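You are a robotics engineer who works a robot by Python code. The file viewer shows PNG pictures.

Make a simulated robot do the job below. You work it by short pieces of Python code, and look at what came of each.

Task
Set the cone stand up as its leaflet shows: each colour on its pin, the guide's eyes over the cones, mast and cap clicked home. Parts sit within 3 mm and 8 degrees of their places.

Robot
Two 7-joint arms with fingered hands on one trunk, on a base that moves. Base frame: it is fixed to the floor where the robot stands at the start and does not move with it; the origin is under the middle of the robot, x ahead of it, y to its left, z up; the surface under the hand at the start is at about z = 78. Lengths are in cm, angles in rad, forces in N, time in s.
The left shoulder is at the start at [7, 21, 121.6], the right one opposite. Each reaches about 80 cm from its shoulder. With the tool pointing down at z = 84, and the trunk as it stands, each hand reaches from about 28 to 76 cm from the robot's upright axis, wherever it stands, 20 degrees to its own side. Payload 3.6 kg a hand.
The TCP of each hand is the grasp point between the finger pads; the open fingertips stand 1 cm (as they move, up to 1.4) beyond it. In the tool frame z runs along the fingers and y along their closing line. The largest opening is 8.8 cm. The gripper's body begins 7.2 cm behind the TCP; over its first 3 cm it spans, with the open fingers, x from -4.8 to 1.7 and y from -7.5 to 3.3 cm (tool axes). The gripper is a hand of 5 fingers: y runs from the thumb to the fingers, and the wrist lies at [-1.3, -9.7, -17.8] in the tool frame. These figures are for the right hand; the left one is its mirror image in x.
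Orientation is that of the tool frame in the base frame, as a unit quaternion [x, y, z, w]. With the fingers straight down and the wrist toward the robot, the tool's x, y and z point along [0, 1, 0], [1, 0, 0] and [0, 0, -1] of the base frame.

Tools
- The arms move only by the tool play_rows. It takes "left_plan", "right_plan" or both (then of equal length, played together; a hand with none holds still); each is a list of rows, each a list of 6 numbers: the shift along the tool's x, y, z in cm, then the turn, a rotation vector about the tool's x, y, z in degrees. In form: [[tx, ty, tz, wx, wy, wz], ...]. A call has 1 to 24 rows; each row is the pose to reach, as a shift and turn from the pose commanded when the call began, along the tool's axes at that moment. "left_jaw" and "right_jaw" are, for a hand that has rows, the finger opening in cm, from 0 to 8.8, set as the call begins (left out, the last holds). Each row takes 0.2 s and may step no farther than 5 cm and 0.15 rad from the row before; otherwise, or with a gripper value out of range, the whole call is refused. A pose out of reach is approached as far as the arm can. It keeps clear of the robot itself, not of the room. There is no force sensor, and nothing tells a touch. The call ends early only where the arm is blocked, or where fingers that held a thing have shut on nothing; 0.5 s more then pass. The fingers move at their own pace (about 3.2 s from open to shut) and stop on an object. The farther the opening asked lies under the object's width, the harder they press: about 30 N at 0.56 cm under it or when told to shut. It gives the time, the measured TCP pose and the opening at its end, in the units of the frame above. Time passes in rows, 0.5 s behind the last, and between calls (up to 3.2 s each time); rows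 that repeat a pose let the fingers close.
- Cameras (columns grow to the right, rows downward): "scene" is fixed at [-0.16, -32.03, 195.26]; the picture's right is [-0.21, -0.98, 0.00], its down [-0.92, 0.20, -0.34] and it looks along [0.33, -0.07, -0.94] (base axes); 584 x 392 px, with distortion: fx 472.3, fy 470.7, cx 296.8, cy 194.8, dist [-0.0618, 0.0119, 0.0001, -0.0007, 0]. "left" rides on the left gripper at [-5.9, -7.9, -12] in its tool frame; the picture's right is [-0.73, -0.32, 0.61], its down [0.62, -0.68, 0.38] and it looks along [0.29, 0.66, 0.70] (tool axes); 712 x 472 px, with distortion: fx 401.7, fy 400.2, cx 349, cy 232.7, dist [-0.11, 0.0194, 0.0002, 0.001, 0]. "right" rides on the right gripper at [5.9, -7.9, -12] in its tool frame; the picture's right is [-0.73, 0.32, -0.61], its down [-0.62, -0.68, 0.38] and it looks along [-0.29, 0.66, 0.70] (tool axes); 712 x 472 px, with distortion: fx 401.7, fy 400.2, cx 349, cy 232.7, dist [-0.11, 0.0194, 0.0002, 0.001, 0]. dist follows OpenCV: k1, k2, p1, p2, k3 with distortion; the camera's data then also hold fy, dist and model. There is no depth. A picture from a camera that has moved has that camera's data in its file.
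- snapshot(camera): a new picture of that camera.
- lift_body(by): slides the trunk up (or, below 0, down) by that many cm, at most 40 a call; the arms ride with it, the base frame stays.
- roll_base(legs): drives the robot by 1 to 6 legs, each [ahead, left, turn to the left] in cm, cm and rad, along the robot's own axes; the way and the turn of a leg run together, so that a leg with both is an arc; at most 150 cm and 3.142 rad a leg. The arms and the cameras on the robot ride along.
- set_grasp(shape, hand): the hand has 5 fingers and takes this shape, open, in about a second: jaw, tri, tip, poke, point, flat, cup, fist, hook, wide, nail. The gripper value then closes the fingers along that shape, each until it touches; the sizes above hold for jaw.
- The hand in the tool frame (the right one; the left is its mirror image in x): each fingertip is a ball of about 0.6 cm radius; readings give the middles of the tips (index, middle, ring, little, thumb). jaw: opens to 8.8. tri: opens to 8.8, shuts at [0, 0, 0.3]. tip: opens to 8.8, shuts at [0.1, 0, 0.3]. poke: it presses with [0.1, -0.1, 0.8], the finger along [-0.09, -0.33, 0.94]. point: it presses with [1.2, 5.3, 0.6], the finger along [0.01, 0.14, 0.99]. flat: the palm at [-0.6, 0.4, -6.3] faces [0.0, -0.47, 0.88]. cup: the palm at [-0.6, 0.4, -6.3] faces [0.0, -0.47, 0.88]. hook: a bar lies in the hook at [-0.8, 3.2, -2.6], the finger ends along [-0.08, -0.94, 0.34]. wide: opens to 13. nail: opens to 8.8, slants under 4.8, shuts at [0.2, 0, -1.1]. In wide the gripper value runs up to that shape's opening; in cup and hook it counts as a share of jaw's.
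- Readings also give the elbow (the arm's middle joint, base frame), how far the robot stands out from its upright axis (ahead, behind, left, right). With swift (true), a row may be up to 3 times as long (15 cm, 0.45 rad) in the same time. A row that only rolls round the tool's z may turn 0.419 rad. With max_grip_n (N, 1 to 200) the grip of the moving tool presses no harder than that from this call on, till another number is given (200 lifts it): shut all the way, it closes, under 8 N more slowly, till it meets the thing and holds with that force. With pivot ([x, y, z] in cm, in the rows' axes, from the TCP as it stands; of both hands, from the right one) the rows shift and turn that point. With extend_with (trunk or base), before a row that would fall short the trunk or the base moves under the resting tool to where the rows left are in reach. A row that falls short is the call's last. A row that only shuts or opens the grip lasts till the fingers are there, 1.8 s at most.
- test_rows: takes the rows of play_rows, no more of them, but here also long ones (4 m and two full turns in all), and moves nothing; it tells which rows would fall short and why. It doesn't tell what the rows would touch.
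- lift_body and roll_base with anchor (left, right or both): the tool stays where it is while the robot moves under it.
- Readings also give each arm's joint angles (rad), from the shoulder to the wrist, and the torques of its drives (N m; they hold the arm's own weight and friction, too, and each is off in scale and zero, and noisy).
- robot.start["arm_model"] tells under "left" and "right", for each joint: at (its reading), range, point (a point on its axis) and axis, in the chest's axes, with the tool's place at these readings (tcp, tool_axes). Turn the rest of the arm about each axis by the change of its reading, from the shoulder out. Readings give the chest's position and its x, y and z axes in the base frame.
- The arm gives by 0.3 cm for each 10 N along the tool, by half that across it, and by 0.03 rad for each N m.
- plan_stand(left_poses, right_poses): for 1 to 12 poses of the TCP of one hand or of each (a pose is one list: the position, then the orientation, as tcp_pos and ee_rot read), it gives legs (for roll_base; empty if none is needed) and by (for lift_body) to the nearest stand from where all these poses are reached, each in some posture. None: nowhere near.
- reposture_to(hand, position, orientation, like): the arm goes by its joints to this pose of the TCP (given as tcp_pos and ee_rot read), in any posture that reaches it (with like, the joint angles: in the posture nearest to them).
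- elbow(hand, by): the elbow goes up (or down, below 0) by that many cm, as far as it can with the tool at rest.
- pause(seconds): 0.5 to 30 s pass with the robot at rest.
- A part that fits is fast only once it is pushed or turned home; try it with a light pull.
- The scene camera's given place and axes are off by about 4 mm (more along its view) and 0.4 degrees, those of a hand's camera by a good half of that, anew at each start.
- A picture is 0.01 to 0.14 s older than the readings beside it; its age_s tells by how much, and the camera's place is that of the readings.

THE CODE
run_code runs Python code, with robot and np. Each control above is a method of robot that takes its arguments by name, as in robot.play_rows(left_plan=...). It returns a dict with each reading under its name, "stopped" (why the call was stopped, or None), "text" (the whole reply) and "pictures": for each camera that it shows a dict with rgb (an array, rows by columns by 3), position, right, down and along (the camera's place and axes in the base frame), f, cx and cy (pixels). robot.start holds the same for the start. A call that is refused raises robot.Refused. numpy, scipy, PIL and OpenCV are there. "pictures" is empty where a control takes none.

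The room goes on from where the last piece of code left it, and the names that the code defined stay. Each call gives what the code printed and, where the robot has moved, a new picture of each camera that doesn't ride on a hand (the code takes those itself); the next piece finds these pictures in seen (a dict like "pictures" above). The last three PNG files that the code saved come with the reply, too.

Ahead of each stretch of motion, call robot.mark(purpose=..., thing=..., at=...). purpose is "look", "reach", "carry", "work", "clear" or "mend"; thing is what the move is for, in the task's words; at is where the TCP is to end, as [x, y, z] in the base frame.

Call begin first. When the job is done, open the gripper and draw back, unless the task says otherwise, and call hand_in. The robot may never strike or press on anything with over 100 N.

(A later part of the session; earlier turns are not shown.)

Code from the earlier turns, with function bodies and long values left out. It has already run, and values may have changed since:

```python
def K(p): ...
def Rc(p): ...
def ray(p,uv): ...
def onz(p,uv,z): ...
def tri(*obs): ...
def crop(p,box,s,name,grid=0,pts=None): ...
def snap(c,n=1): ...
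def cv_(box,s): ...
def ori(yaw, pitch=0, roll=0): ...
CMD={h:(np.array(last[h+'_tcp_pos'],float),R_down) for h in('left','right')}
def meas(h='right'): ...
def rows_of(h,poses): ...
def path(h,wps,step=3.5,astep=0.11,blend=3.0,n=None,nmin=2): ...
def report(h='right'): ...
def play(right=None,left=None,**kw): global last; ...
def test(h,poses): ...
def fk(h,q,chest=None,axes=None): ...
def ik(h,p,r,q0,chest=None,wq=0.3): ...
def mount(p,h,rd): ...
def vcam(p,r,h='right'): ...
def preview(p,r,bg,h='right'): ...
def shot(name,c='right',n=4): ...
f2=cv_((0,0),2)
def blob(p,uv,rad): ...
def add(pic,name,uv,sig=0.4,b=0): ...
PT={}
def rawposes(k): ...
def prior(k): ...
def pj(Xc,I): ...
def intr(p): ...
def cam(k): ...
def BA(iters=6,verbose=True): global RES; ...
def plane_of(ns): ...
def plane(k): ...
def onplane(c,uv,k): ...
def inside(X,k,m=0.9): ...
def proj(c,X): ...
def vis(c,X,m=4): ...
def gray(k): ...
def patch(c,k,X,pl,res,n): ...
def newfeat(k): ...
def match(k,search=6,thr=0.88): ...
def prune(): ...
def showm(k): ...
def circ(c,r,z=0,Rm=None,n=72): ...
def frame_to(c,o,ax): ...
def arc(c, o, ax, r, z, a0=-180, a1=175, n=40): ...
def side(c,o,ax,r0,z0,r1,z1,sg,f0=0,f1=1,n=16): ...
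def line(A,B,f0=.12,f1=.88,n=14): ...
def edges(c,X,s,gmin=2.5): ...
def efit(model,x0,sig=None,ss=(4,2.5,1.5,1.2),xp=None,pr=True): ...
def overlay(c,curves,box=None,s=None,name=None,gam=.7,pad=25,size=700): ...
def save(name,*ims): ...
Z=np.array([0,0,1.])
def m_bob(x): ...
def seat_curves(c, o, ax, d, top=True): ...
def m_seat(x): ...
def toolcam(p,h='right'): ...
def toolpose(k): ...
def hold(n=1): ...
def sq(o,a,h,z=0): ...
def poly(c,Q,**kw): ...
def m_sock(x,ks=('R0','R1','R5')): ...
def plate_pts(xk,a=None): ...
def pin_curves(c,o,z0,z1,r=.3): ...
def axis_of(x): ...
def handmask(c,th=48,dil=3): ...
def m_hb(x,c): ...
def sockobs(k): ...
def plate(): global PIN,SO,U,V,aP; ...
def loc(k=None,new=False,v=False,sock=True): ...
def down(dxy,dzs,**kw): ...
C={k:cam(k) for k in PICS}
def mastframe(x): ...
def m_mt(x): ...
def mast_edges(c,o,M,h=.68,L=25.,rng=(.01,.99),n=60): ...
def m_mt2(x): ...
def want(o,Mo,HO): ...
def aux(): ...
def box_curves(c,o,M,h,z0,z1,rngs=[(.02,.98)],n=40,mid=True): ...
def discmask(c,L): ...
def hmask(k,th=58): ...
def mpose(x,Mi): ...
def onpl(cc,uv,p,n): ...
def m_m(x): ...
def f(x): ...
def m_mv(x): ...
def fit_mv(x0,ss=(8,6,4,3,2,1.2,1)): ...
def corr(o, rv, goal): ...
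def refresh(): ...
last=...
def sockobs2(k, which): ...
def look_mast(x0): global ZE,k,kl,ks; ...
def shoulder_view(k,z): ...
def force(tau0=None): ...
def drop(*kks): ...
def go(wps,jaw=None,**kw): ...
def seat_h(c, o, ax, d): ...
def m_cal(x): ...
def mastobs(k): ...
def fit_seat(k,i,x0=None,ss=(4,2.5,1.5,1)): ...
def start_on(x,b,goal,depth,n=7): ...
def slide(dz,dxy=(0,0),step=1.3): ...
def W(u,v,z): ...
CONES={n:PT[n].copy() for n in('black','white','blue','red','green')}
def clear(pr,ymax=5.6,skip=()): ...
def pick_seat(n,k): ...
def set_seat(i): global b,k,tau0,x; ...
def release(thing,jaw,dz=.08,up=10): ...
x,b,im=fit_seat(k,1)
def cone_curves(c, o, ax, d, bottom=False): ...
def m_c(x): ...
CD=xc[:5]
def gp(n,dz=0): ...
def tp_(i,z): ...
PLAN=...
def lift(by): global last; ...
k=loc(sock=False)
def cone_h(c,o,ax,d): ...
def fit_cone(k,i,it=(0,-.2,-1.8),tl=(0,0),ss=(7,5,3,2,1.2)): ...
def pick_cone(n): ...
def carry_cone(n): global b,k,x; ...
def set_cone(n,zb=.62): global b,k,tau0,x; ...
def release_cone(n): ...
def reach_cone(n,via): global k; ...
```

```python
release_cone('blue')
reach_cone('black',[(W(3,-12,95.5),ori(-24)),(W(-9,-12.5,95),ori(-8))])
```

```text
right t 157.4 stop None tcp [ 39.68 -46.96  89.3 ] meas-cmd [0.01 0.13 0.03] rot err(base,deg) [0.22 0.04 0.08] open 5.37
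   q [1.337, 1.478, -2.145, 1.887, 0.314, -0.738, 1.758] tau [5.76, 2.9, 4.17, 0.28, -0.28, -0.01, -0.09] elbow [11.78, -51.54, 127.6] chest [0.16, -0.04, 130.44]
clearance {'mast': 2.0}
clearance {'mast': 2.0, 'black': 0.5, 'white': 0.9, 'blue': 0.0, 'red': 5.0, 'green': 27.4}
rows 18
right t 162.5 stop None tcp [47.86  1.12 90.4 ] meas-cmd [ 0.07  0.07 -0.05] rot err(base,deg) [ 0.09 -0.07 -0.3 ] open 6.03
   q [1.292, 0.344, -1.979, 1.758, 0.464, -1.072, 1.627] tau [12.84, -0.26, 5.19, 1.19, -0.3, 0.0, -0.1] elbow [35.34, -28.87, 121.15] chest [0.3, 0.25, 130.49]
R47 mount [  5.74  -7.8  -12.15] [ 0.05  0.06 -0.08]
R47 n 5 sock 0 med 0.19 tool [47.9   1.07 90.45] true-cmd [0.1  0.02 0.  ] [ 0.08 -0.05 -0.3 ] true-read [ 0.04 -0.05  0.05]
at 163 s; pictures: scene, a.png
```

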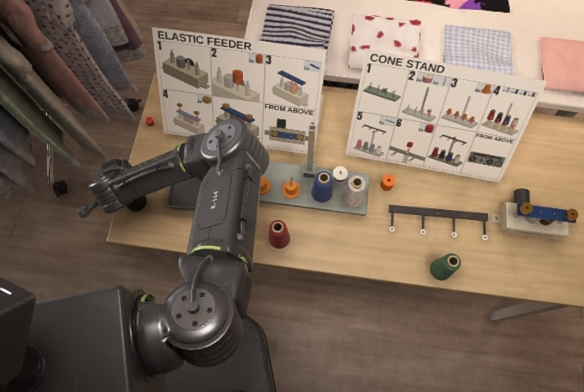

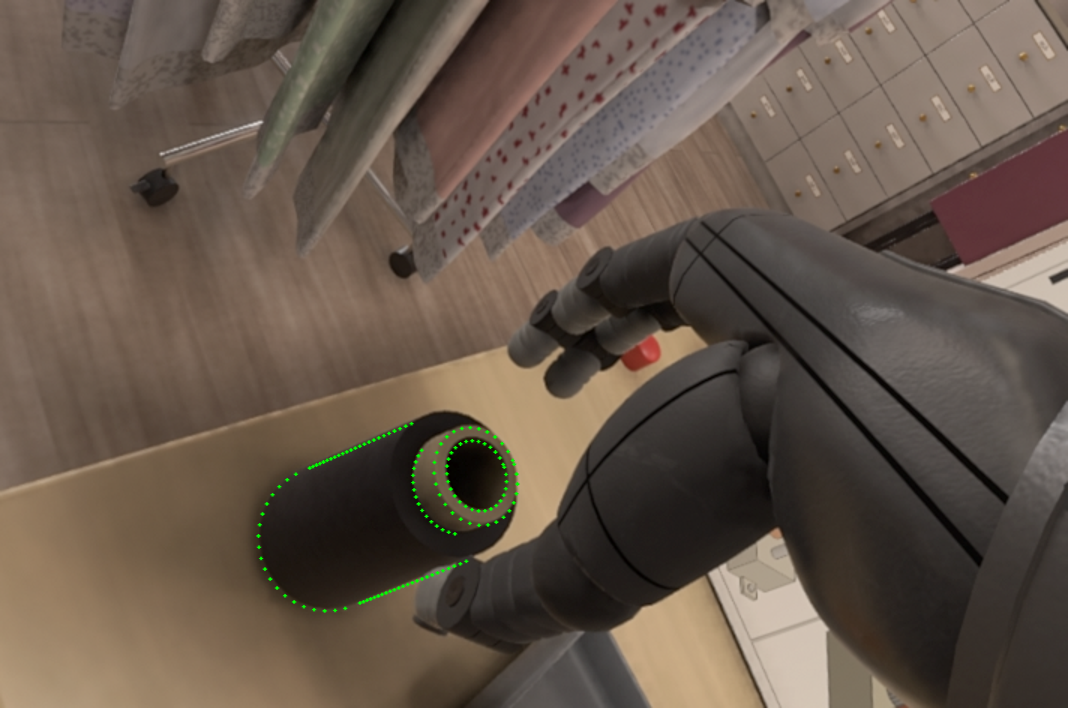

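```python
pick_cone('black'); carry_cone('black')
```

```text
rows 4
right t 163.7 stop None tcp [47.71  0.99 87.11] meas-cmd [-0.09 -0.07 -0.14] rot err(base,deg) [ 0.   0.  -0.3] open 6.03
   q [1.22, 0.321, -1.988, 1.674, 0.403, -1.03, 1.635] tau [12.07, -0.34, 4.75, 0.87, -0.44, 0.08, -0.03] elbow [34.73, -28.36, 118.93] chest [0.3, 0.26, 130.49]
right t 165.6 stop None tcp [47.71  0.99 87.13] meas-cmd [-0.09 -0.07 -0.12] rot err(base,deg) [ 0.09 -0.07 -0.3 ] open 3.42
   q [1.22, 0.321, -1.988, 1.676, 0.401, -1.031, 1.635] tau [12.6, -0.21, 4.71, 1.05, -0.3, 0.08, -0.07] elbow [34.73, -28.36, 118.93] chest [0.3, 0.26, 130.49]
[[0.81, 2.15, 0.32], [-0.69, 2.32, 0.28], [-2.1, -0.58, -5.13], [-3.0, -0.61, -5.63], [0.03, -2.65, 0.28]]
clearance {'mast': 1.2}
cone clearance 2.90926542587066
rows 16
right t 170.1 stop None tcp [ 42.48 -39.34  98.09] meas-cmd [ 0.04 -0.03 -0.01] rot err(base,deg) [ 0.1  -0.06  0.  ] open 3.41
   q [1.663, 1.578, -2.143, 1.89, 1.677, -0.494, -0.407] tau [5.74, -0.96, 5.53, 0.49, 0.1, 0.66, -0.04] elbow [9.26, -51.8, 129.39] chest [0.07, 0.05, 130.38]
R48 mount [  5.88  -7.87 -12.18] [-0.02  0.19  0.07]
R48 n 95 sock 0 med 0.05 tool [ 42.48 -39.34  98.13] true-cmd [ 0.04 -0.03  0.03] [0.14 0.01 0.01] true-read [-0.   -0.    0.04]
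fit [42.39, -39.5, 99.871, -0.0, -0.029] sd [0.017, 0.003, 0.02, 0.001, 0.001] n 146 / 154 mad 0.11
in tool [-0.08 -0.16 -1.74] tilt [-0.03 -1.64] pin - bore [-0.12 -0.23 -0.82]
at 170 s; pictures: scene, a.png
```

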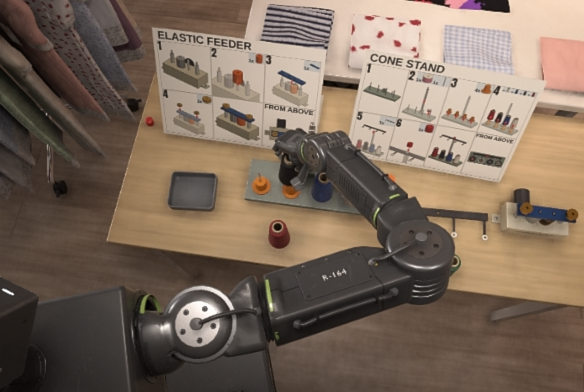

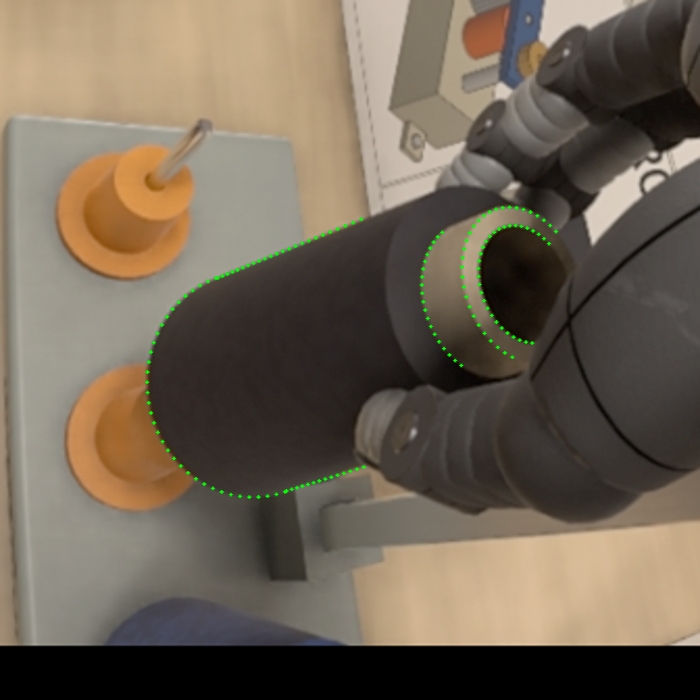

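```python
set_cone('black',.56)
```

```text
right t 172.2 stop None tcp [ 42.44 -39.23  89.35] meas-cmd [ 0.12  0.04 -0.04] rot err(base,deg) [ 0.15 -0.12  0.  ] open 3.41
   q [1.347, 1.405, -2.107, 1.733, 1.684, -0.215, -0.438] tau [6.72, 2.57, 4.61, -0.06, 0.16, 0.68, -0.09] elbow [13.97, -51.02, 127.62] chest [0.1, 0.06, 130.34]
[ 3.1   3.22 -4.99]
R49 mount [  5.98  -7.87 -11.97] [ 0.09  0.12 -0.09]
R49 n 79 sock 0 med 0.05 tool [ 42.34 -39.19  89.38] true-cmd [ 0.02  0.09 -0.01] [ 0.14 -0.06  0.07] true-read [-0.1   0.04  0.03]
fit [42.263, -39.294, 91.111, 0.0, -0.002] sd [0.02, 0.003, 0.023, 0.001, 0.001] n 142 / 154 mad 0.12
in tool [-0.09 -0.15 -1.73] tilt [ 0.02 -0.1 ] pin - bore [ 0.02 -0.13  7.94]
bottom over plate 0.5117872102143792
L19 mount [ -5.84  -8.09 -12.01] [0.13 0.11 0.1 ]
L19 n 189 sock 0 med 0.10 tool [ 39.95  23.96 123.01] true-cmd [-0.05 -0.04  0.01] [ 0.01 -0.08  0.02] true-read [ 0.03  0.07 -0.04]
at 172 s; pictures: scene, a.png
```

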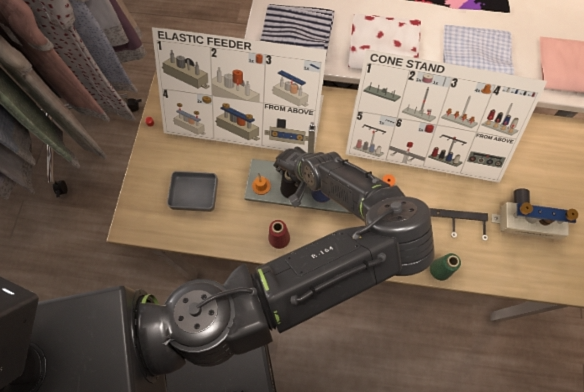

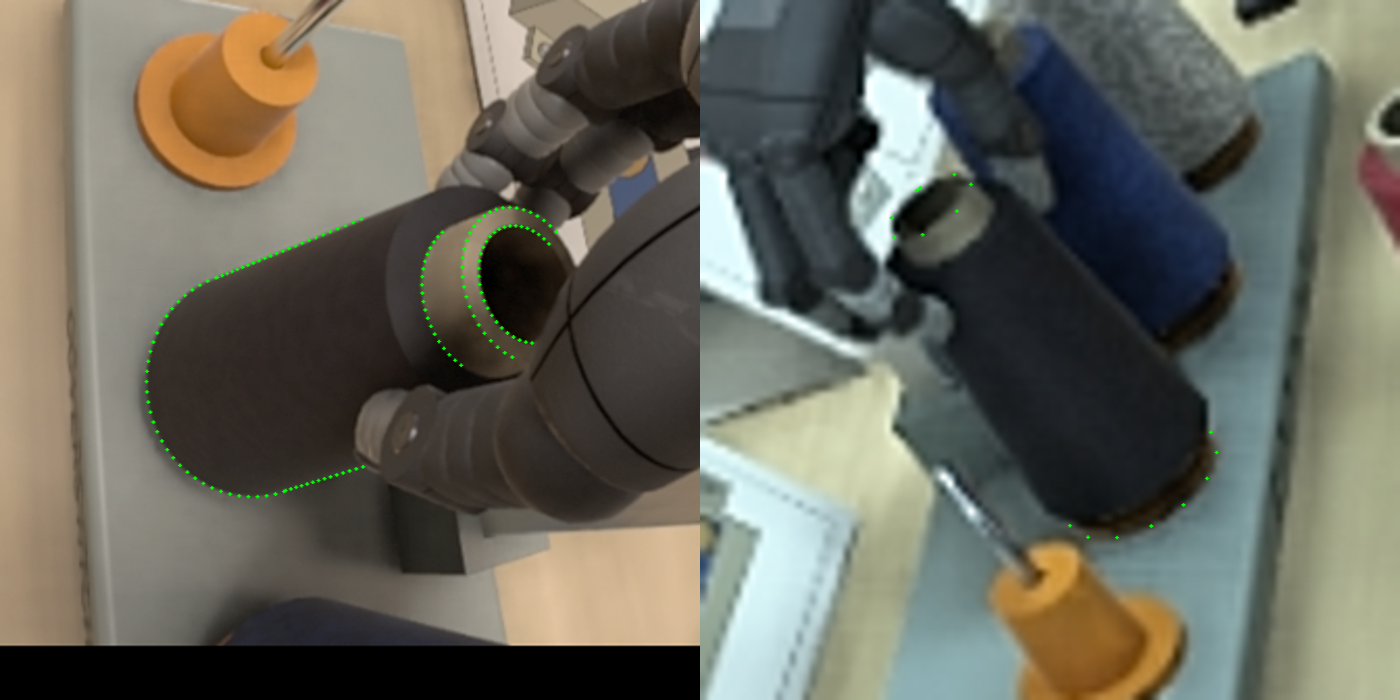

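```python
release_cone('black')
reach_cone('red',[(W(-4.6,-11,95.3),ori(29))])
```

```text
right t 173.2 stop None tcp [ 42.31 -39.37  89.39] meas-cmd [-0.02  0.02  0.02] rot err(base,deg) [0.1  0.04 0.1 ] open 5.36
   q [1.346, 1.407, -2.103, 1.731, 1.696, -0.216, -0.452] tau [7.11, 2.69, 4.38, 0.13, 0.08, 0.52, -0.06] elbow [13.97, -51.02, 127.62] chest [0.09, 0.06, 130.34]
clearance {'mast': 1.2}
clearance {'mast': 1.5, 'black': 0.0, 'white': 6.5, 'blue': 0.0, 'red': 0.5, 'green': 30.4}
rows 8
right t 175.6 stop None tcp [ 30.6  -33.77  90.4 ] meas-cmd [ 0.11  0.02 -0.05] rot err(base,deg) [0.   0.   0.16] open 6.09
   q [1.445, 1.682, -2.367, 2.199, 0.241, -0.305, 0.92] tau [2.92, 1.34, 3.56, 1.41, -0.01, 0.33, -0.1] elbow [5.34, -51.52, 128.63] chest [0.05, -0.05, 130.39]
R50 mount [  5.99  -7.91 -12.17] [0.03 0.2  0.11]
R50 n 82 sock 0 med 0.06 tool [ 30.54 -33.78  90.46] true-cmd [0.05 0.01 0.01] [0.   0.03 0.08] true-read [-0.06 -0.01  0.06]
at 176 s; pictures: scene, a.png
```

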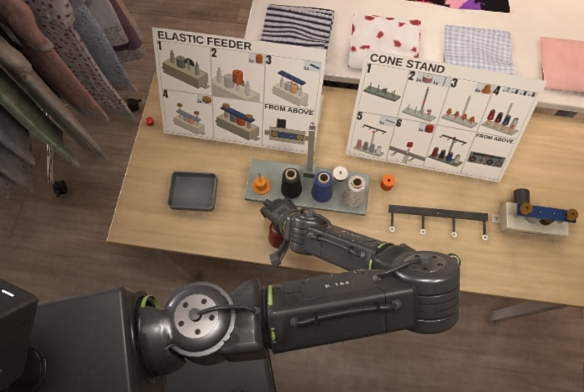

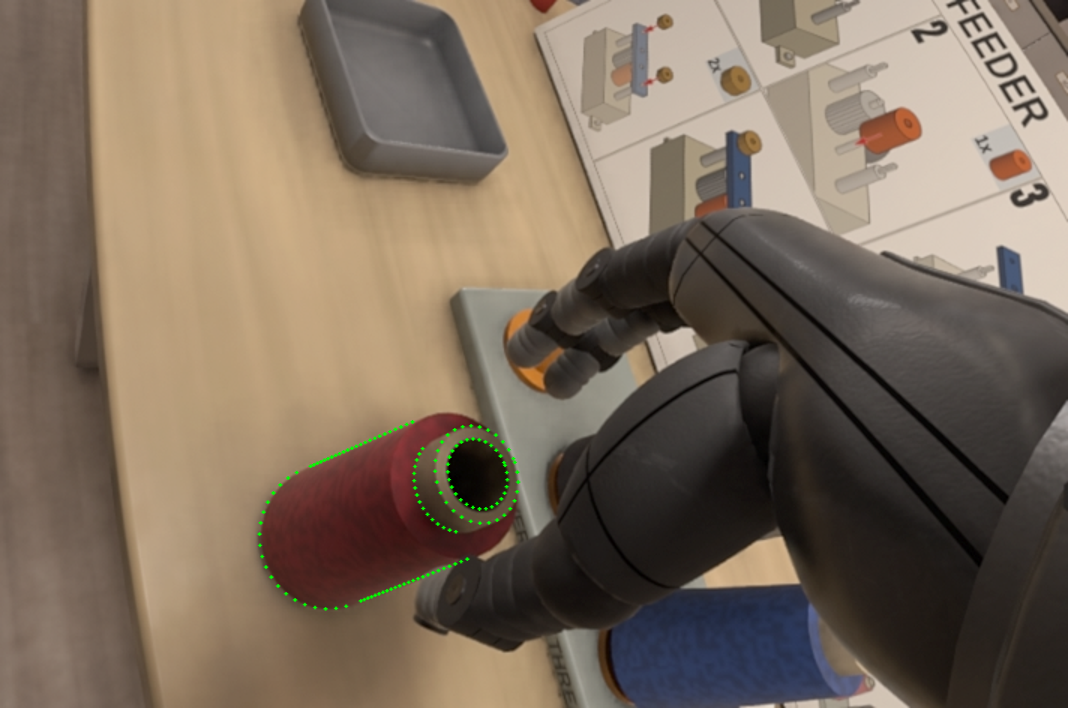

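```python
PLAN['red']=(25,[((33,-33,93),ori(21)),((39.5,-31.2,100),ori(7)),(tp_(1,100.),ori(-5))],1)
pick_cone('red'); carry_cone('red')
```

```text
rows 4
right t 176.9 stop None tcp [ 30.57 -33.78  87.21] meas-cmd [ 0.02 -0.03 -0.03] rot err(base,deg) [0.   0.   0.16] open 6.09
   q [1.522, 1.552, -2.562, 2.11, -0.243, -0.3, 1.442] tau [3.37, 0.56, 2.97, 1.34, -0.16, 0.08, -0.05] elbow [9.16, -51.75, 127.94] chest [0.1, -0.05, 130.39]
right t 178.9 stop None tcp [ 30.58 -33.78  87.21] meas-cmd [ 0.03 -0.03 -0.03] rot err(base,deg) [0.   0.   0.16] open 3.25
   q [1.522, 1.552, -2.562, 2.11, -0.241, -0.302, 1.442] tau [3.47, 0.54, 3.05, 1.4, -0.17, 0.18, -0.03] elbow [9.16, -51.75, 127.94] chest [0.1, -0.05, 130.39]
[[0.64, 1.97, 0.27], [-0.85, 2.03, 0.3], [-2.1, -0.59, -4.97], [-3.05, -0.74, -5.65], [0.06, -2.84, 0.26]]
clearance {'mast': 7.4}
cone clearance 2.693326152777515
rows 10
right t 181.5 stop None tcp [ 45.39 -31.94  98.09] meas-cmd [ 0.22 -0.04 -0.01] rot err(base,deg) [-0.15  0.17 -0.11] open 3.19
   q [1.478, 1.358, -1.988, 2.147, 0.571, -0.878, 1.321] tau [7.39, 1.14, 5.18, 1.05, -0.42, 0.16, -0.03] elbow [15.78, -50.49, 128.21] chest [0.33, -0.04, 130.28]
R51 mount [  5.94  -8.05 -12.04] [-0.09  0.38  0.08]
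R51 n 97 sock 0 med 0.06 tool [ 45.26 -31.89  98.15] true-cmd [0.09 0.01 0.05] [-0.04  0.13 -0.05] true-read [-0.13  0.05  0.06]
fit [44.98, -32.006, 99.87, 0.0, -0.003] sd [0.012, 0.009, 0.018, 0.001, 0.001] n 152 / 154 mad 0.14
in tool [-0.14 -0.27 -1.72] tilt [ 0.01 -0.19] pin - bore [-0.01  0.09 -0.82]
at 182 s; pictures: scene, a.png
```

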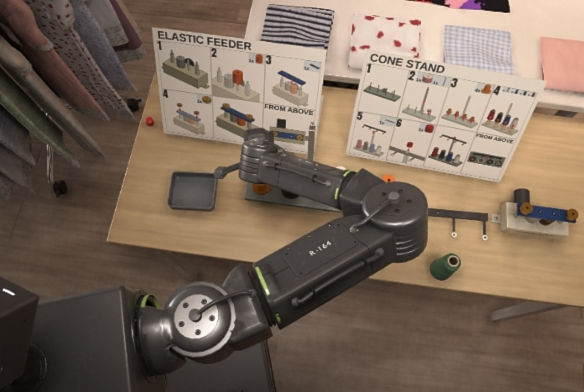

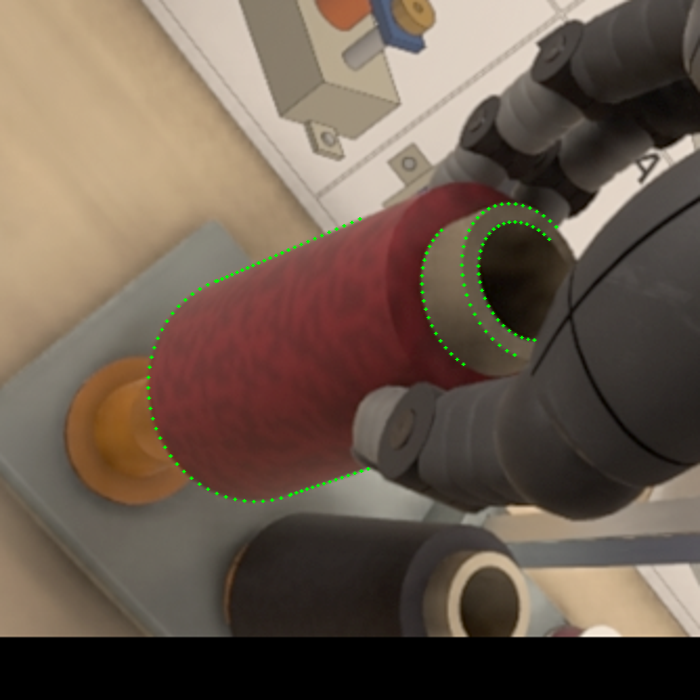

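```python
set_cone('red',.56)
for q in('R25','R9','R12','S2','L2','R42'): C[q]=cam(q)
print([PT[n] for n in('e1','e2','e3','e4','ghole')])
d=PT['e4']-PT['e1']; ga=np.arctan2(d[1],d[0])+np.pi/2; print(np.degrees(ga))
def gframe(x): v=np.array([np.cos(x[3]),np.sin(x[3]),0]); return np.array(x[:3]),np.c_[np.array([v[1],-v[0],0]),v,Z]
def rect(o,M,a,b_,z=0): return [o+M@[i*a,j*b_,z] for i,j in[(-1,-1),(1,-1),(1,1),(-1,1)]]
hmask('R9',45)
def m_g(x):
    o,M=gframe(x); Q=rect(o,M,x[4],x[5]); out=[]
    for q in('S2','L2'): out+=poly(C[q],Q,n=30)[:(4 if q=='S2' else 3)]
    c=C['R25']; out+=[(c,line(Q[3],Q[0])),(c,line(Q[3],Q[2],.01,.35,30))]
    return out
xg=efit(m_g,[*PT['ghole'],ga,13,1.0],ss=(5,3,2,1.2,1)); o,M=gframe(xg); print(np.degrees(xg[3]))
cv=m_g(xg)+[e for q in('L2','R9') for z in(0,-.8) for e in poly(C[q],rect(o,M,xg[4],xg[5],z),n=30)]
save('b.png',overlay(C['R25'],cv,(0,300,172,472)),overlay(C['L2'],cv)); save('c.png',overlay(C['R9'],cv,(320,240,520,440)),overlay(C['S2'],cv))
```

```text
right t 183.7 stop None tcp [ 45.14 -31.7   89.39] meas-cmd [-0.02  0.08  0.  ] rot err(base,deg) [0.03 0.18 0.06] open 3.21
   q [1.237, 1.218, -1.991, 1.962, 0.295, -0.764, 1.557] tau [8.16, 2.96, 4.77, 0.8, -0.4, 0.04, -0.02] elbow [19.01, -48.96, 125.13] chest [0.34, -0.03, 130.28]
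[ 1.8   1.1  -2.36]
R52 mount [  6.07  -7.87 -12.17] [-0.01  0.17  0.08]
R52 n 65 sock 0 med 0.05 tool [ 45.18 -31.71  89.43] true-cmd [0.02 0.07 0.05] [ 0.11  0.14 -0.  ] true-read [ 0.04 -0.01  0.04]
fit [44.877, -31.822, 91.162, -0.0, 0.003] sd [0.013, 0.01, 0.019, 0.001, 0.001] n 149 / 154 mad 0.15
in tool [-0.14 -0.29 -1.73] tilt [-0.02  0.19] pin - bore [ 0.09 -0.02  7.88]
bottom over plate 0.5656657711797379
L20 mount [ -5.98  -7.86 -12.13] [0.03 0.02 0.07]
L20 n 179 sock 0 med 0.10 tool [ 39.87  24.01 123.  ] true-cmd [-0.13  0.01 -0.  ] [-0.02 -0.09  0.03] true-read [0.02 0.06 0.09]
[array([ 26.84, -62.52,  78.66]), array([ 24.46, -70.13,  78.66]), array([ 22.1 , -77.73,  78.65]), array([ 19.7 , -85.39,  78.65]), array([ 28.51, -75.41,  78.93])]
-17.33863023852826
fit [28.517, -75.586, 78.713, -0.303, 12.977, 1.151] sd [0.012, 0.012, 0.022, 0.001, 0.012, 0.011] n 245 / 254 mad 0.11
-17.358704238405874
at 184 s; pictures: scene, a.png, b.png, c.png
```

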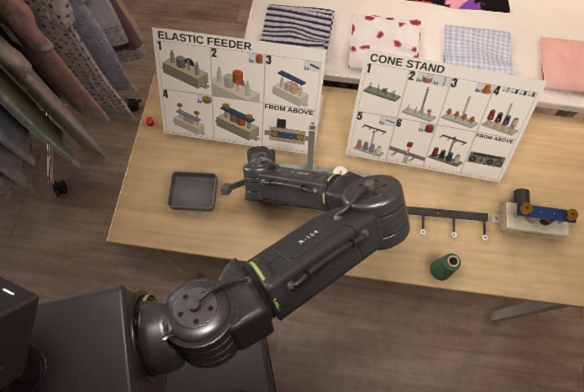

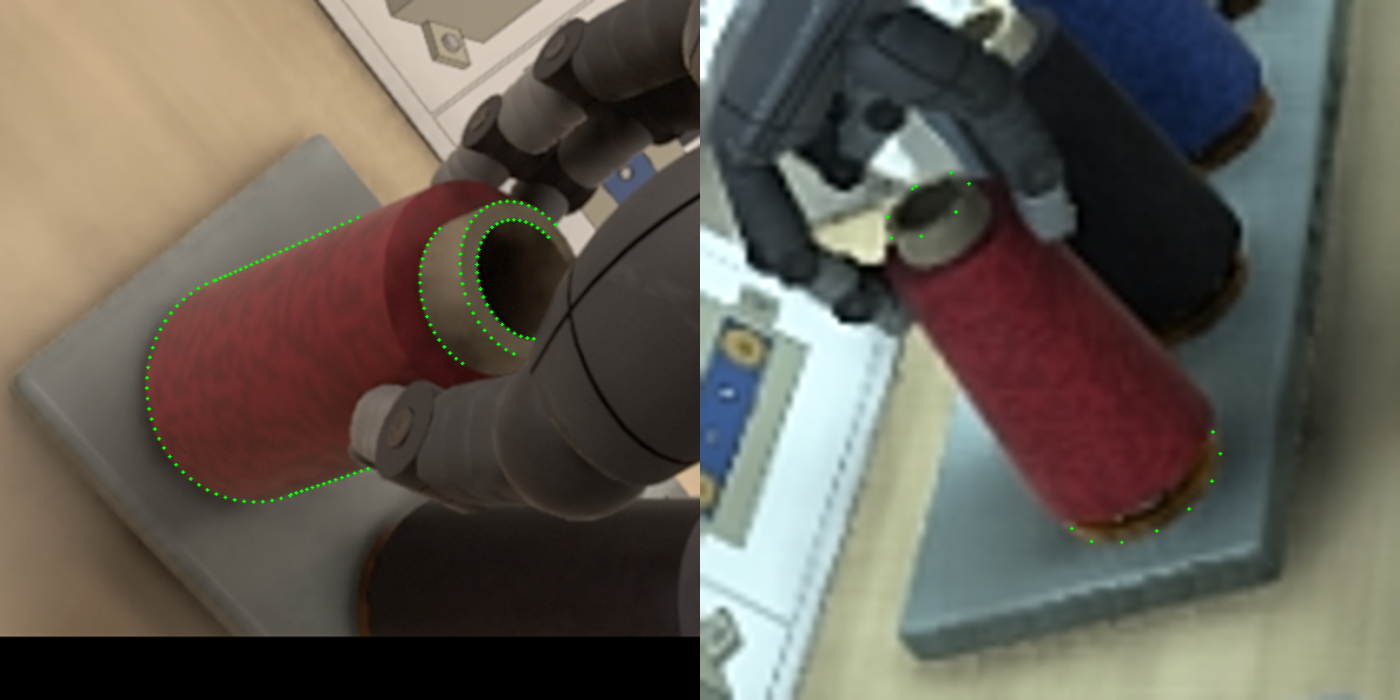

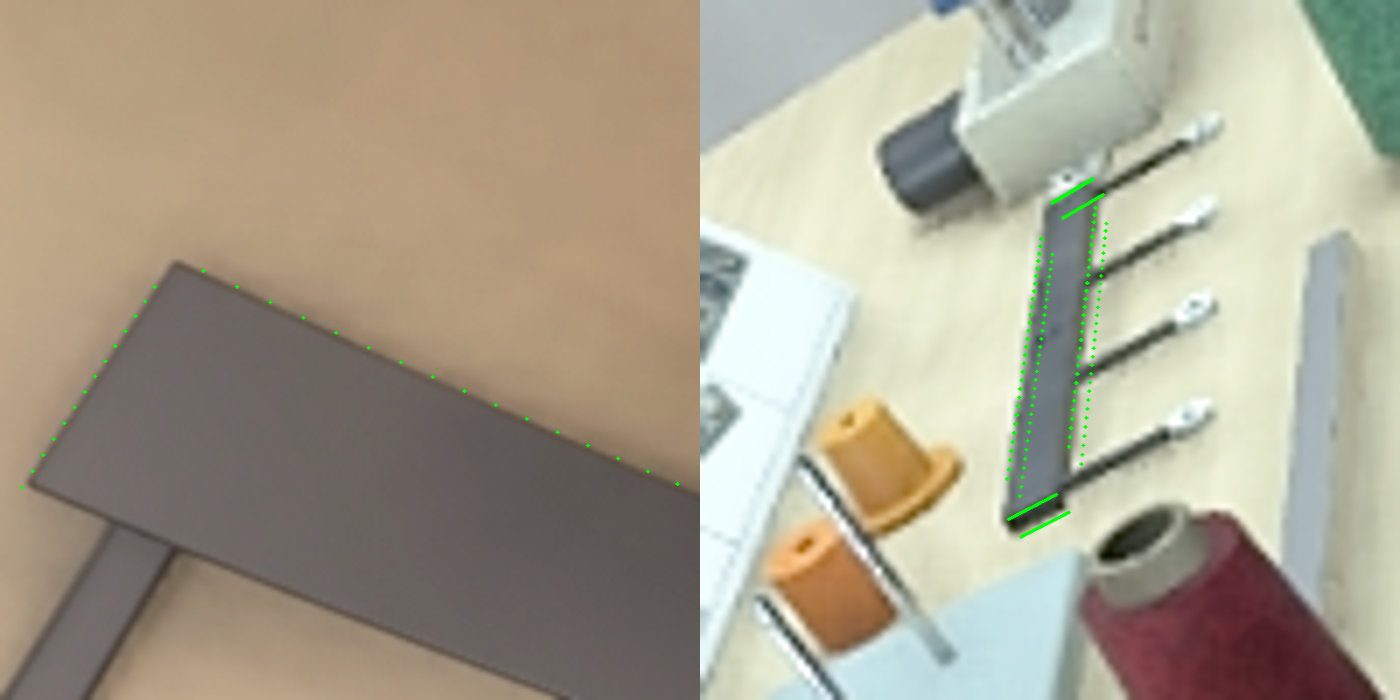

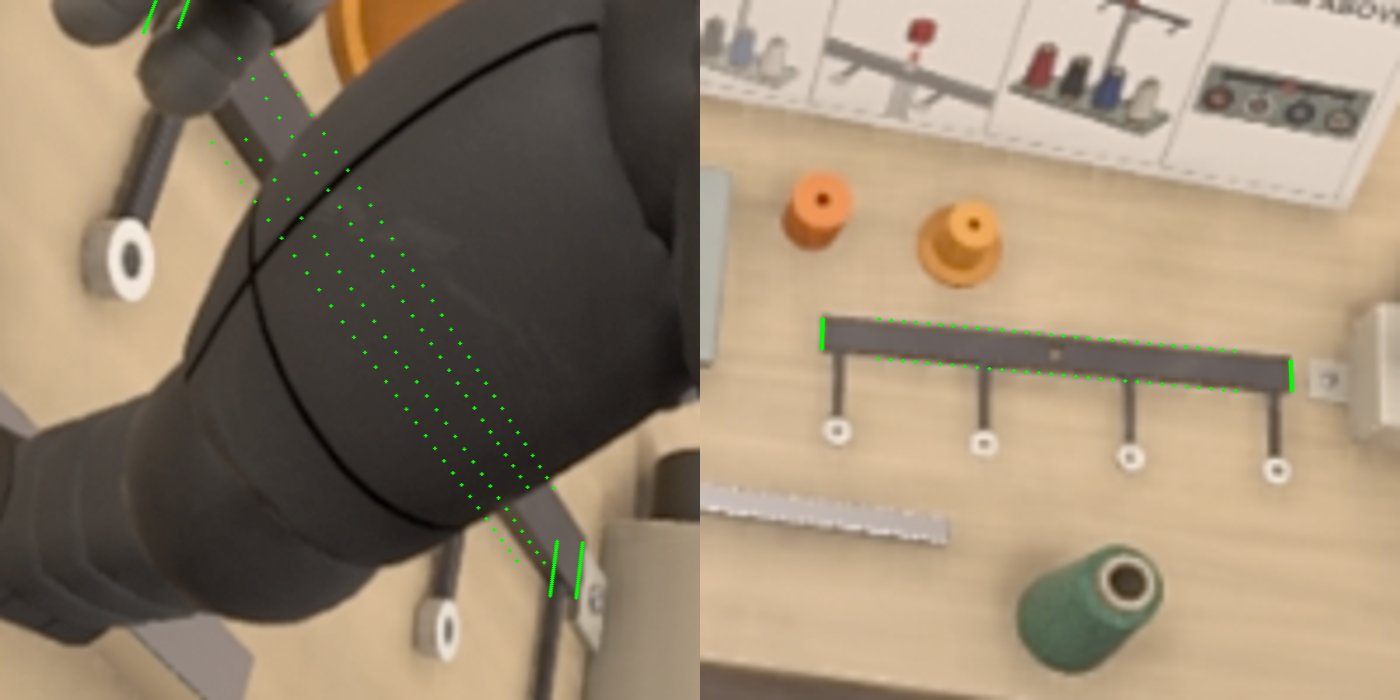

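```python
gy=np.degrees(xg[3]); o,M=gframe(xg); GG=np.r_[(o+.4*M[:,0])[:2],78.9]
q=np.array(last['right_joint angles'])
for cz in(116,):
    for nm,(p,r) in dict(g=(GG,ori(gy)),top=(W(0,0,109),ori(-19.7)),cap=((70.85,-4.6,79.3),ori(10))).items(): print(nm,*ik('right',np.array(p),r,q,chest=(.2,0,cz),wq=.1))
p,r=CMD['right']
w=[(p+5.5*Z,r,.7),(W(-10,-12.5,96),ori(-9)),(W(8,-13,96.5),ori(-14)),(np.r_[GG[:2],97],ori(gy))]
pr=path('right',w,step=4.2,blend=1.8); assert clear(pr,5.6,skip=tuple(CONES))>1; test('right',pr)
release_cone('red')
robot.mark(purpose="reach",thing="guide",at=list(GG))
go(w,step=4.2,blend=1.8)
k=loc(sock=False,new=True); ks,kl=aux(); drop(kl); crop(C[k],(0,0,712,472),2,'a.png')
```

```text
g [ 0.71  1.51 -1.77  0.71  0.17  0.63  1.71] 0.0 0.0 [  9.54 -51.3  112.27]
top [ 0.15  1.99 -0.11  1.94  1.53 -0.98  0.8 ] 0.0 0.0 [  8.05 -49.02 128.46]
cap [ 1.21  0.03 -1.47  0.52  1.   -0.71  0.51] 0.0 0.0 [ 35.84 -18.73 105.49]
clearance {'mast': 5.5}
every row is in reach
right fingertips at the last pose, as now bent (base frame): [[30.5, -75.9, 96.6], [30.1, -77.3, 96.7], [27.4, -77.9, 102.5], [27.0, -78.8, 102.9], [25.8, -75.2, 96.8]]
right t 185.4 stop None tcp [ 45.2  -31.79  89.32] meas-cmd [-0.03  0.01 -0.  ] rot err(base,deg) [0.03 0.18 0.06] open 6.05
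   q [1.237, 1.216, -1.991, 1.957, 0.297, -0.761, 1.557] tau [8.26, 3.55, 4.38, 0.95, -0.3, 0.09, -0.06] elbow [19.01, -48.96, 125.13] chest [0.34, -0.02, 130.28]
rows 17
right t 189.6 stop None tcp [ 28.33 -76.04  97.  ] meas-cmd [-0.07 -0.07  0.  ] rot err(base,deg) [0.21 0.3  0.11] open 6.03
   q [-0.639, 1.724, -0.63, 0.862, 0.504, 0.637, 1.583] tau [3.63, 13.43, 1.69, -4.35, 0.24, 0.02, -0.12] elbow [10.84, -51.39, 131.56] chest [0.18, -0.08, 130.54]
R53 mount [  5.98  -7.72 -12.09] [-0.02  0.23 -0.11]
R53 n 78 sock 0 med 0.08 tool [ 28.45 -75.98  97.04] true-cmd [ 0.06 -0.01  0.04] [0.24 0.27 0.13] true-read [0.12 0.06 0.04]
L21 mount [ -6.06  -8.04 -11.9 ] [ 0.02 -0.02  0.04]
L21 n 217 sock 0 med 0.09 tool [ 39.93  23.93 123.06] true-cmd [-0.07 -0.07  0.06] [ 0.06 -0.02  0.01] true-read [-0.06  0.06 -0.08]
at 190 s; pictures: scene, a.png
```

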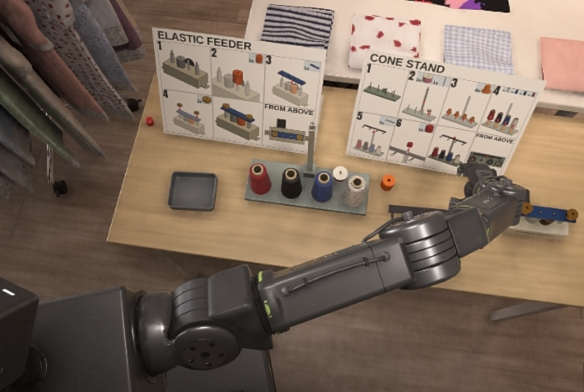

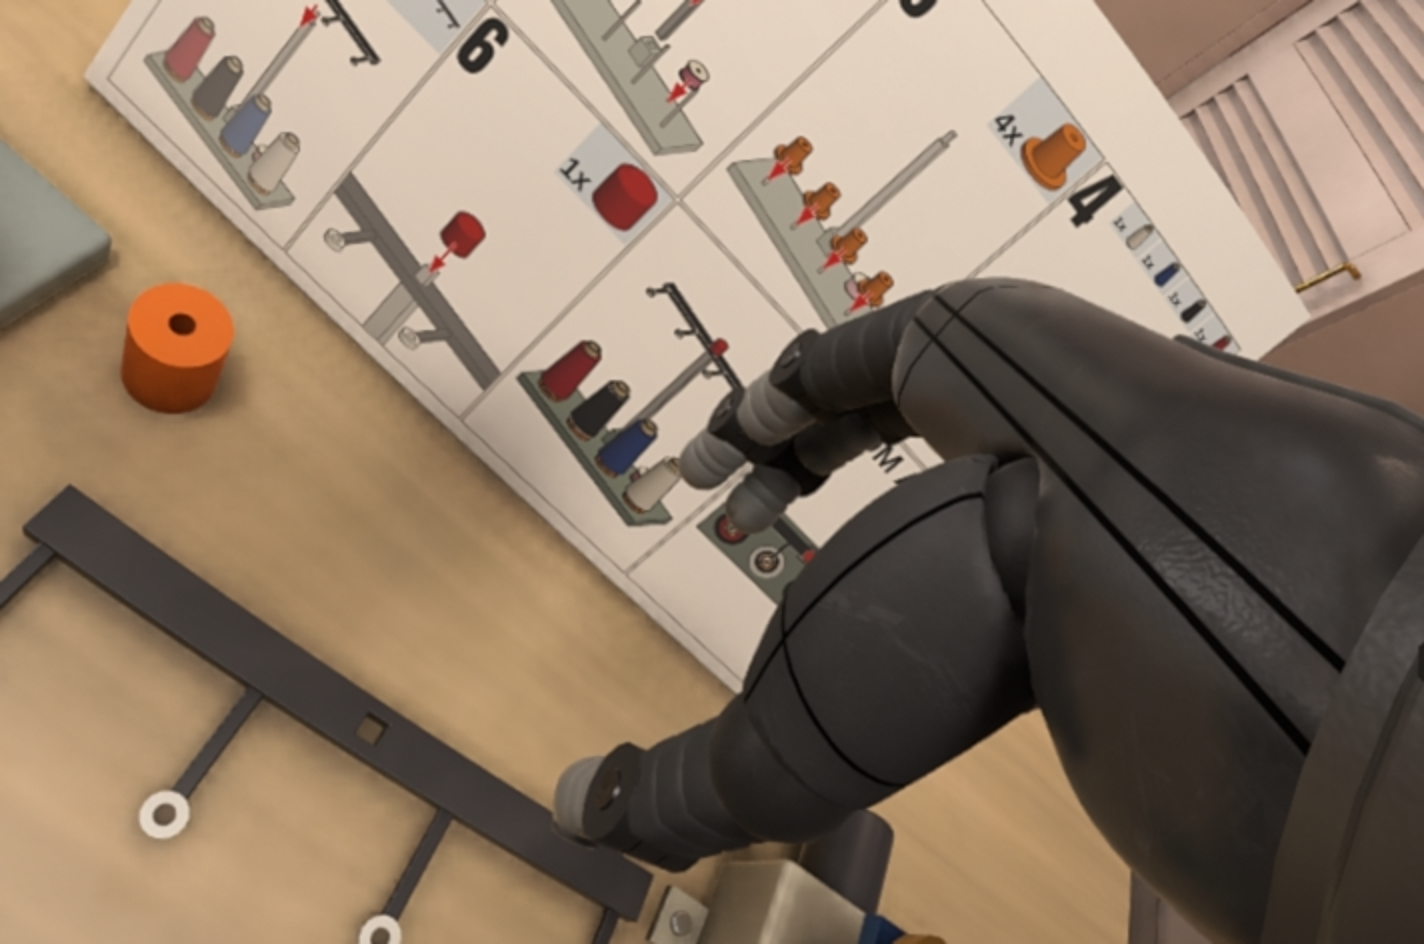

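```python
kG0=k; add(k,'roller',tuple(proj(C[k],PT['roller'])),.3,12); add(k,'e2',f2(165,814),.3)
lift(-14.4)
k=loc(sock=False); kG1=k; c=C[k]
if vis(c,PT['roller'],20)[0]: add(k,'roller',tuple(proj(c,PT['roller'])),.3,18)
BA(3,False); plate()
for q in(kG0,kG1,'R25'): C[q]=cam(q)
c=C[k]; save('a.png',overlay(c,poly(c,rect(o,M,13,1.1),n=40)+poly(c,rect(o,M,.44,.44),n=5),(0,0,712,472),2,gam=.8))
```

```text
left t 191.8 stop None tcp [ 39.84  23.89 108.64] meas-cmd [-0.16 -0.11  0.04] rot err(base,deg) [ 0.08 -0.02 -0.  ] open 8.78
   q [1.66, 1.587, -1.55, 2.063, 2.609, -0.951, -1.126] tau [4.64, 1.58, 3.94, 1.48, 0.57, 0.26, 0.35] elbow [9.37, 51.92, 116.38] chest [0.21, -0.1, 116.07]
right t 191.8 stop None tcp [ 28.48 -76.04  82.56] meas-cmd [ 0.08 -0.07 -0.04] rot err(base,deg) [0.28 0.2  0.11] open 6.03
   q [-0.618, 1.726, -0.648, 0.867, 0.508, 0.635, 1.58] tau [3.8, 13.55, 1.68, -3.89, 0.23, -0.01, -0.11] elbow [10.57, -51.66, 117.59] chest [0.21, -0.1, 116.07]
R54 mount [  5.96  -7.89 -12.1 ] [-0.04  0.13 -0.06]
R54 n 27 sock 0 med 0.10 tool [ 28.49 -76.02  82.68] true-cmd [ 0.09 -0.05  0.08] [0.17 0.18 0.18] true-read [0.01 0.02 0.12]
at 192 s; pictures: scene, a.png
```

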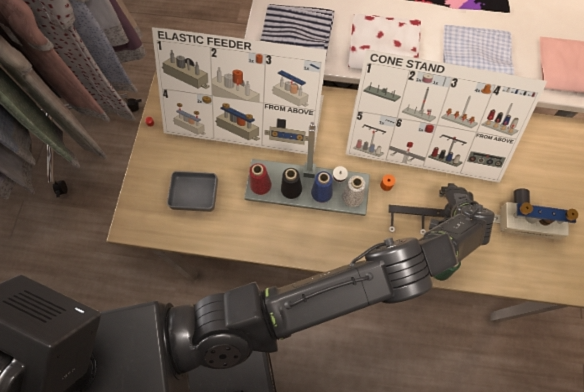

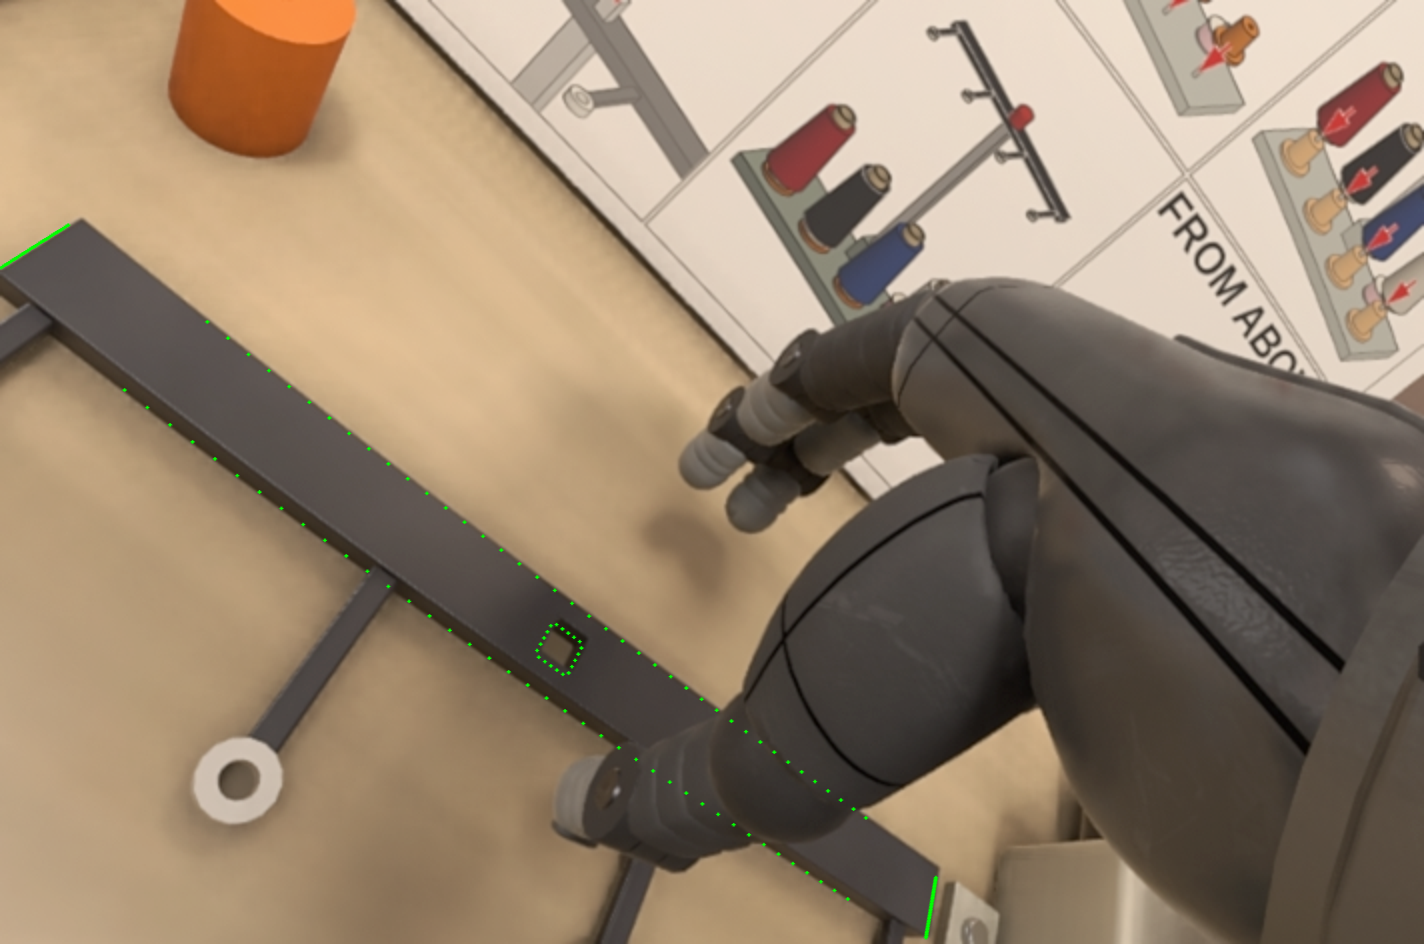

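```python
def guide_curves(c,o,M,d,rng=((.01,.42),(.8,.99)),hole=True,eye=True):
    # d: half length, half width, thickness, hole half, eye outer, eye inner, eye height, eye v
    Pm=lambda u,v,z:o+M@[u,v,z]; L,w,t,h=d[:4]; out=[]
    for f0,f1 in rng: out+=[(c,line(Pm(-L,w,0),Pm(L,w,0),f0,f1,int(80*(f1-f0)))),(c,line(Pm(-L,-w,-t),Pm(L,-w,-t),max(f0,.07),min(f1,.93),int(80*(f1-f0))))]
    out+=[(c,line(Pm(s*L,-w,0),Pm(s*L,w,0))) for s in(1,-1)]
    if hole: out+=[(c,line(Pm(-h,-h,0),Pm(-h,h,0),.15,.6,6)),(c,line(Pm(-h,-h,0),Pm(h,-h,0),.15,.6,6))]
    if eye: out+=[(c,arc(c,Pm(-4,d[7],d[6]),M[:,2],d[5],0,n=24)),(c,arc(c,Pm(-4,d[7],d[6]),M[:,2],d[4],0,90,270,n=20))]
    return out
def m_g2(x):
    o,M=gframe(x); return guide_curves(C[kG1],o,M,x[4:],((.01,.55),(.85,.99)))+guide_curves(C[kG0],o,M,x[4:],((.01,.78),))
xg=efit(m_g2,[28.6,-75.6,78.65,xg[3],13,1.0,.6,.44,.9,.42,0.0,-5.6],ss=(4,2.5,1.5,1)); GD=xg[4:]; o,M=gframe(xg); gy=np.degrees(xg[3])
cv=m_g2(xg); save('a.png',overlay(C[kG1],cv+poly(C[kG1],rect(o,M,GD[3],GD[3]),n=5),(90,230,330,470)),overlay(C[kG0],cv))
```

```text
fit [28.643, -75.664, 78.775, -0.302, 12.987, 0.99, 0.731, 0.439, 0.693, 0.33, 0.003, -5.622] sd [0.004, 0.004, 0.012, 0.0, 0.008, 0.005, 0.024, 0.006, 0.004, 0.003, 0.047, 0.007] n 393 / 398 mad 0.09
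at 192 s; pictures: a.png
```

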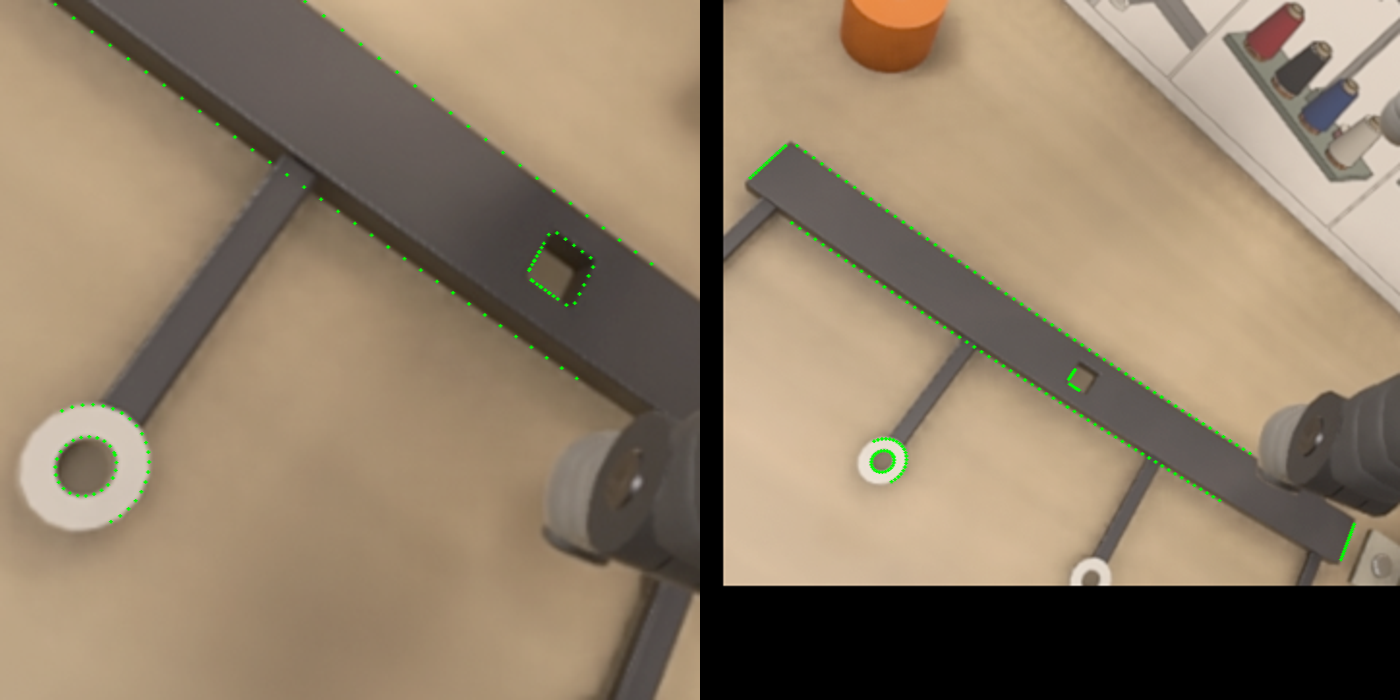

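```python
GG=np.r_[(o+.35*M[:,0]+.08*M[:,1])[:2],78.88]; t,r=toolpose(k); off=t-CMD['right'][0]; er=r*CMD['right'][1].inv()
tau0=np.array(last['right_joint torques'])
go([(GG-off+.8*Z,er.inv()*ori(gy)),(GG-off,er.inv()*ori(gy),.5)],jaw=3.6,step=1.3,blend=.4); print(force(tau0),last['right_fingertips'])
k=loc(sock=False); c=C[k]; ks,kl=aux(); drop(kl)
save('a.png',overlay(c,guide_curves(c,o,M,GD),(0,0,712,472),2,gam=.8)); c=C[kl]; overlay(c,[(c,circ(GG,3,n=3))],name='b.png',pad=50,gam=1);
```

```text
rows 6
right t 193.6 stop None tcp [ 28.6  -75.91  78.97] meas-cmd [0.07 0.06 0.17] rot err(base,deg) [-0.08  0.14  0.1 ] open 3.53
   q [-0.49, 1.468, -0.297, 0.742, -0.239, 0.613, 1.883] tau [2.27, 13.24, 1.77, -1.92, -0.04, 0.09, -0.08] elbow [7.49, -51.72, 111.08] chest [0.12, -0.01, 116.08]
[-1.07 -0.41  3.45] [[0.65, 2.34, 0.29], [-0.68, 2.44, 0.28], [-2.05, -0.56, -4.63], [-3.09, -0.68, -5.08], [-0.01, -2.37, 0.22]]
R55 mount [  5.8   -7.82 -12.12] [-0.02  0.24 -0.01]
R55 n 18 sock 0 med 0.12 tool [ 28.66 -75.99  79.02] true-cmd [ 0.14 -0.01  0.22] [-0.04  0.13  0.12] true-read [ 0.06 -0.08  0.05]
L22 mount [ -6.    -7.97 -12.1 ] [0.17 0.11 0.05]
L22 n 188 sock 0 med 0.10 tool [ 39.88  23.99 108.62] true-cmd [-0.12 -0.01  0.02] [ 0.   -0.06  0.01] true-read [-0.06  0.04 -0.  ]
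at 194 s; pictures: scene, a.png, b.png
```

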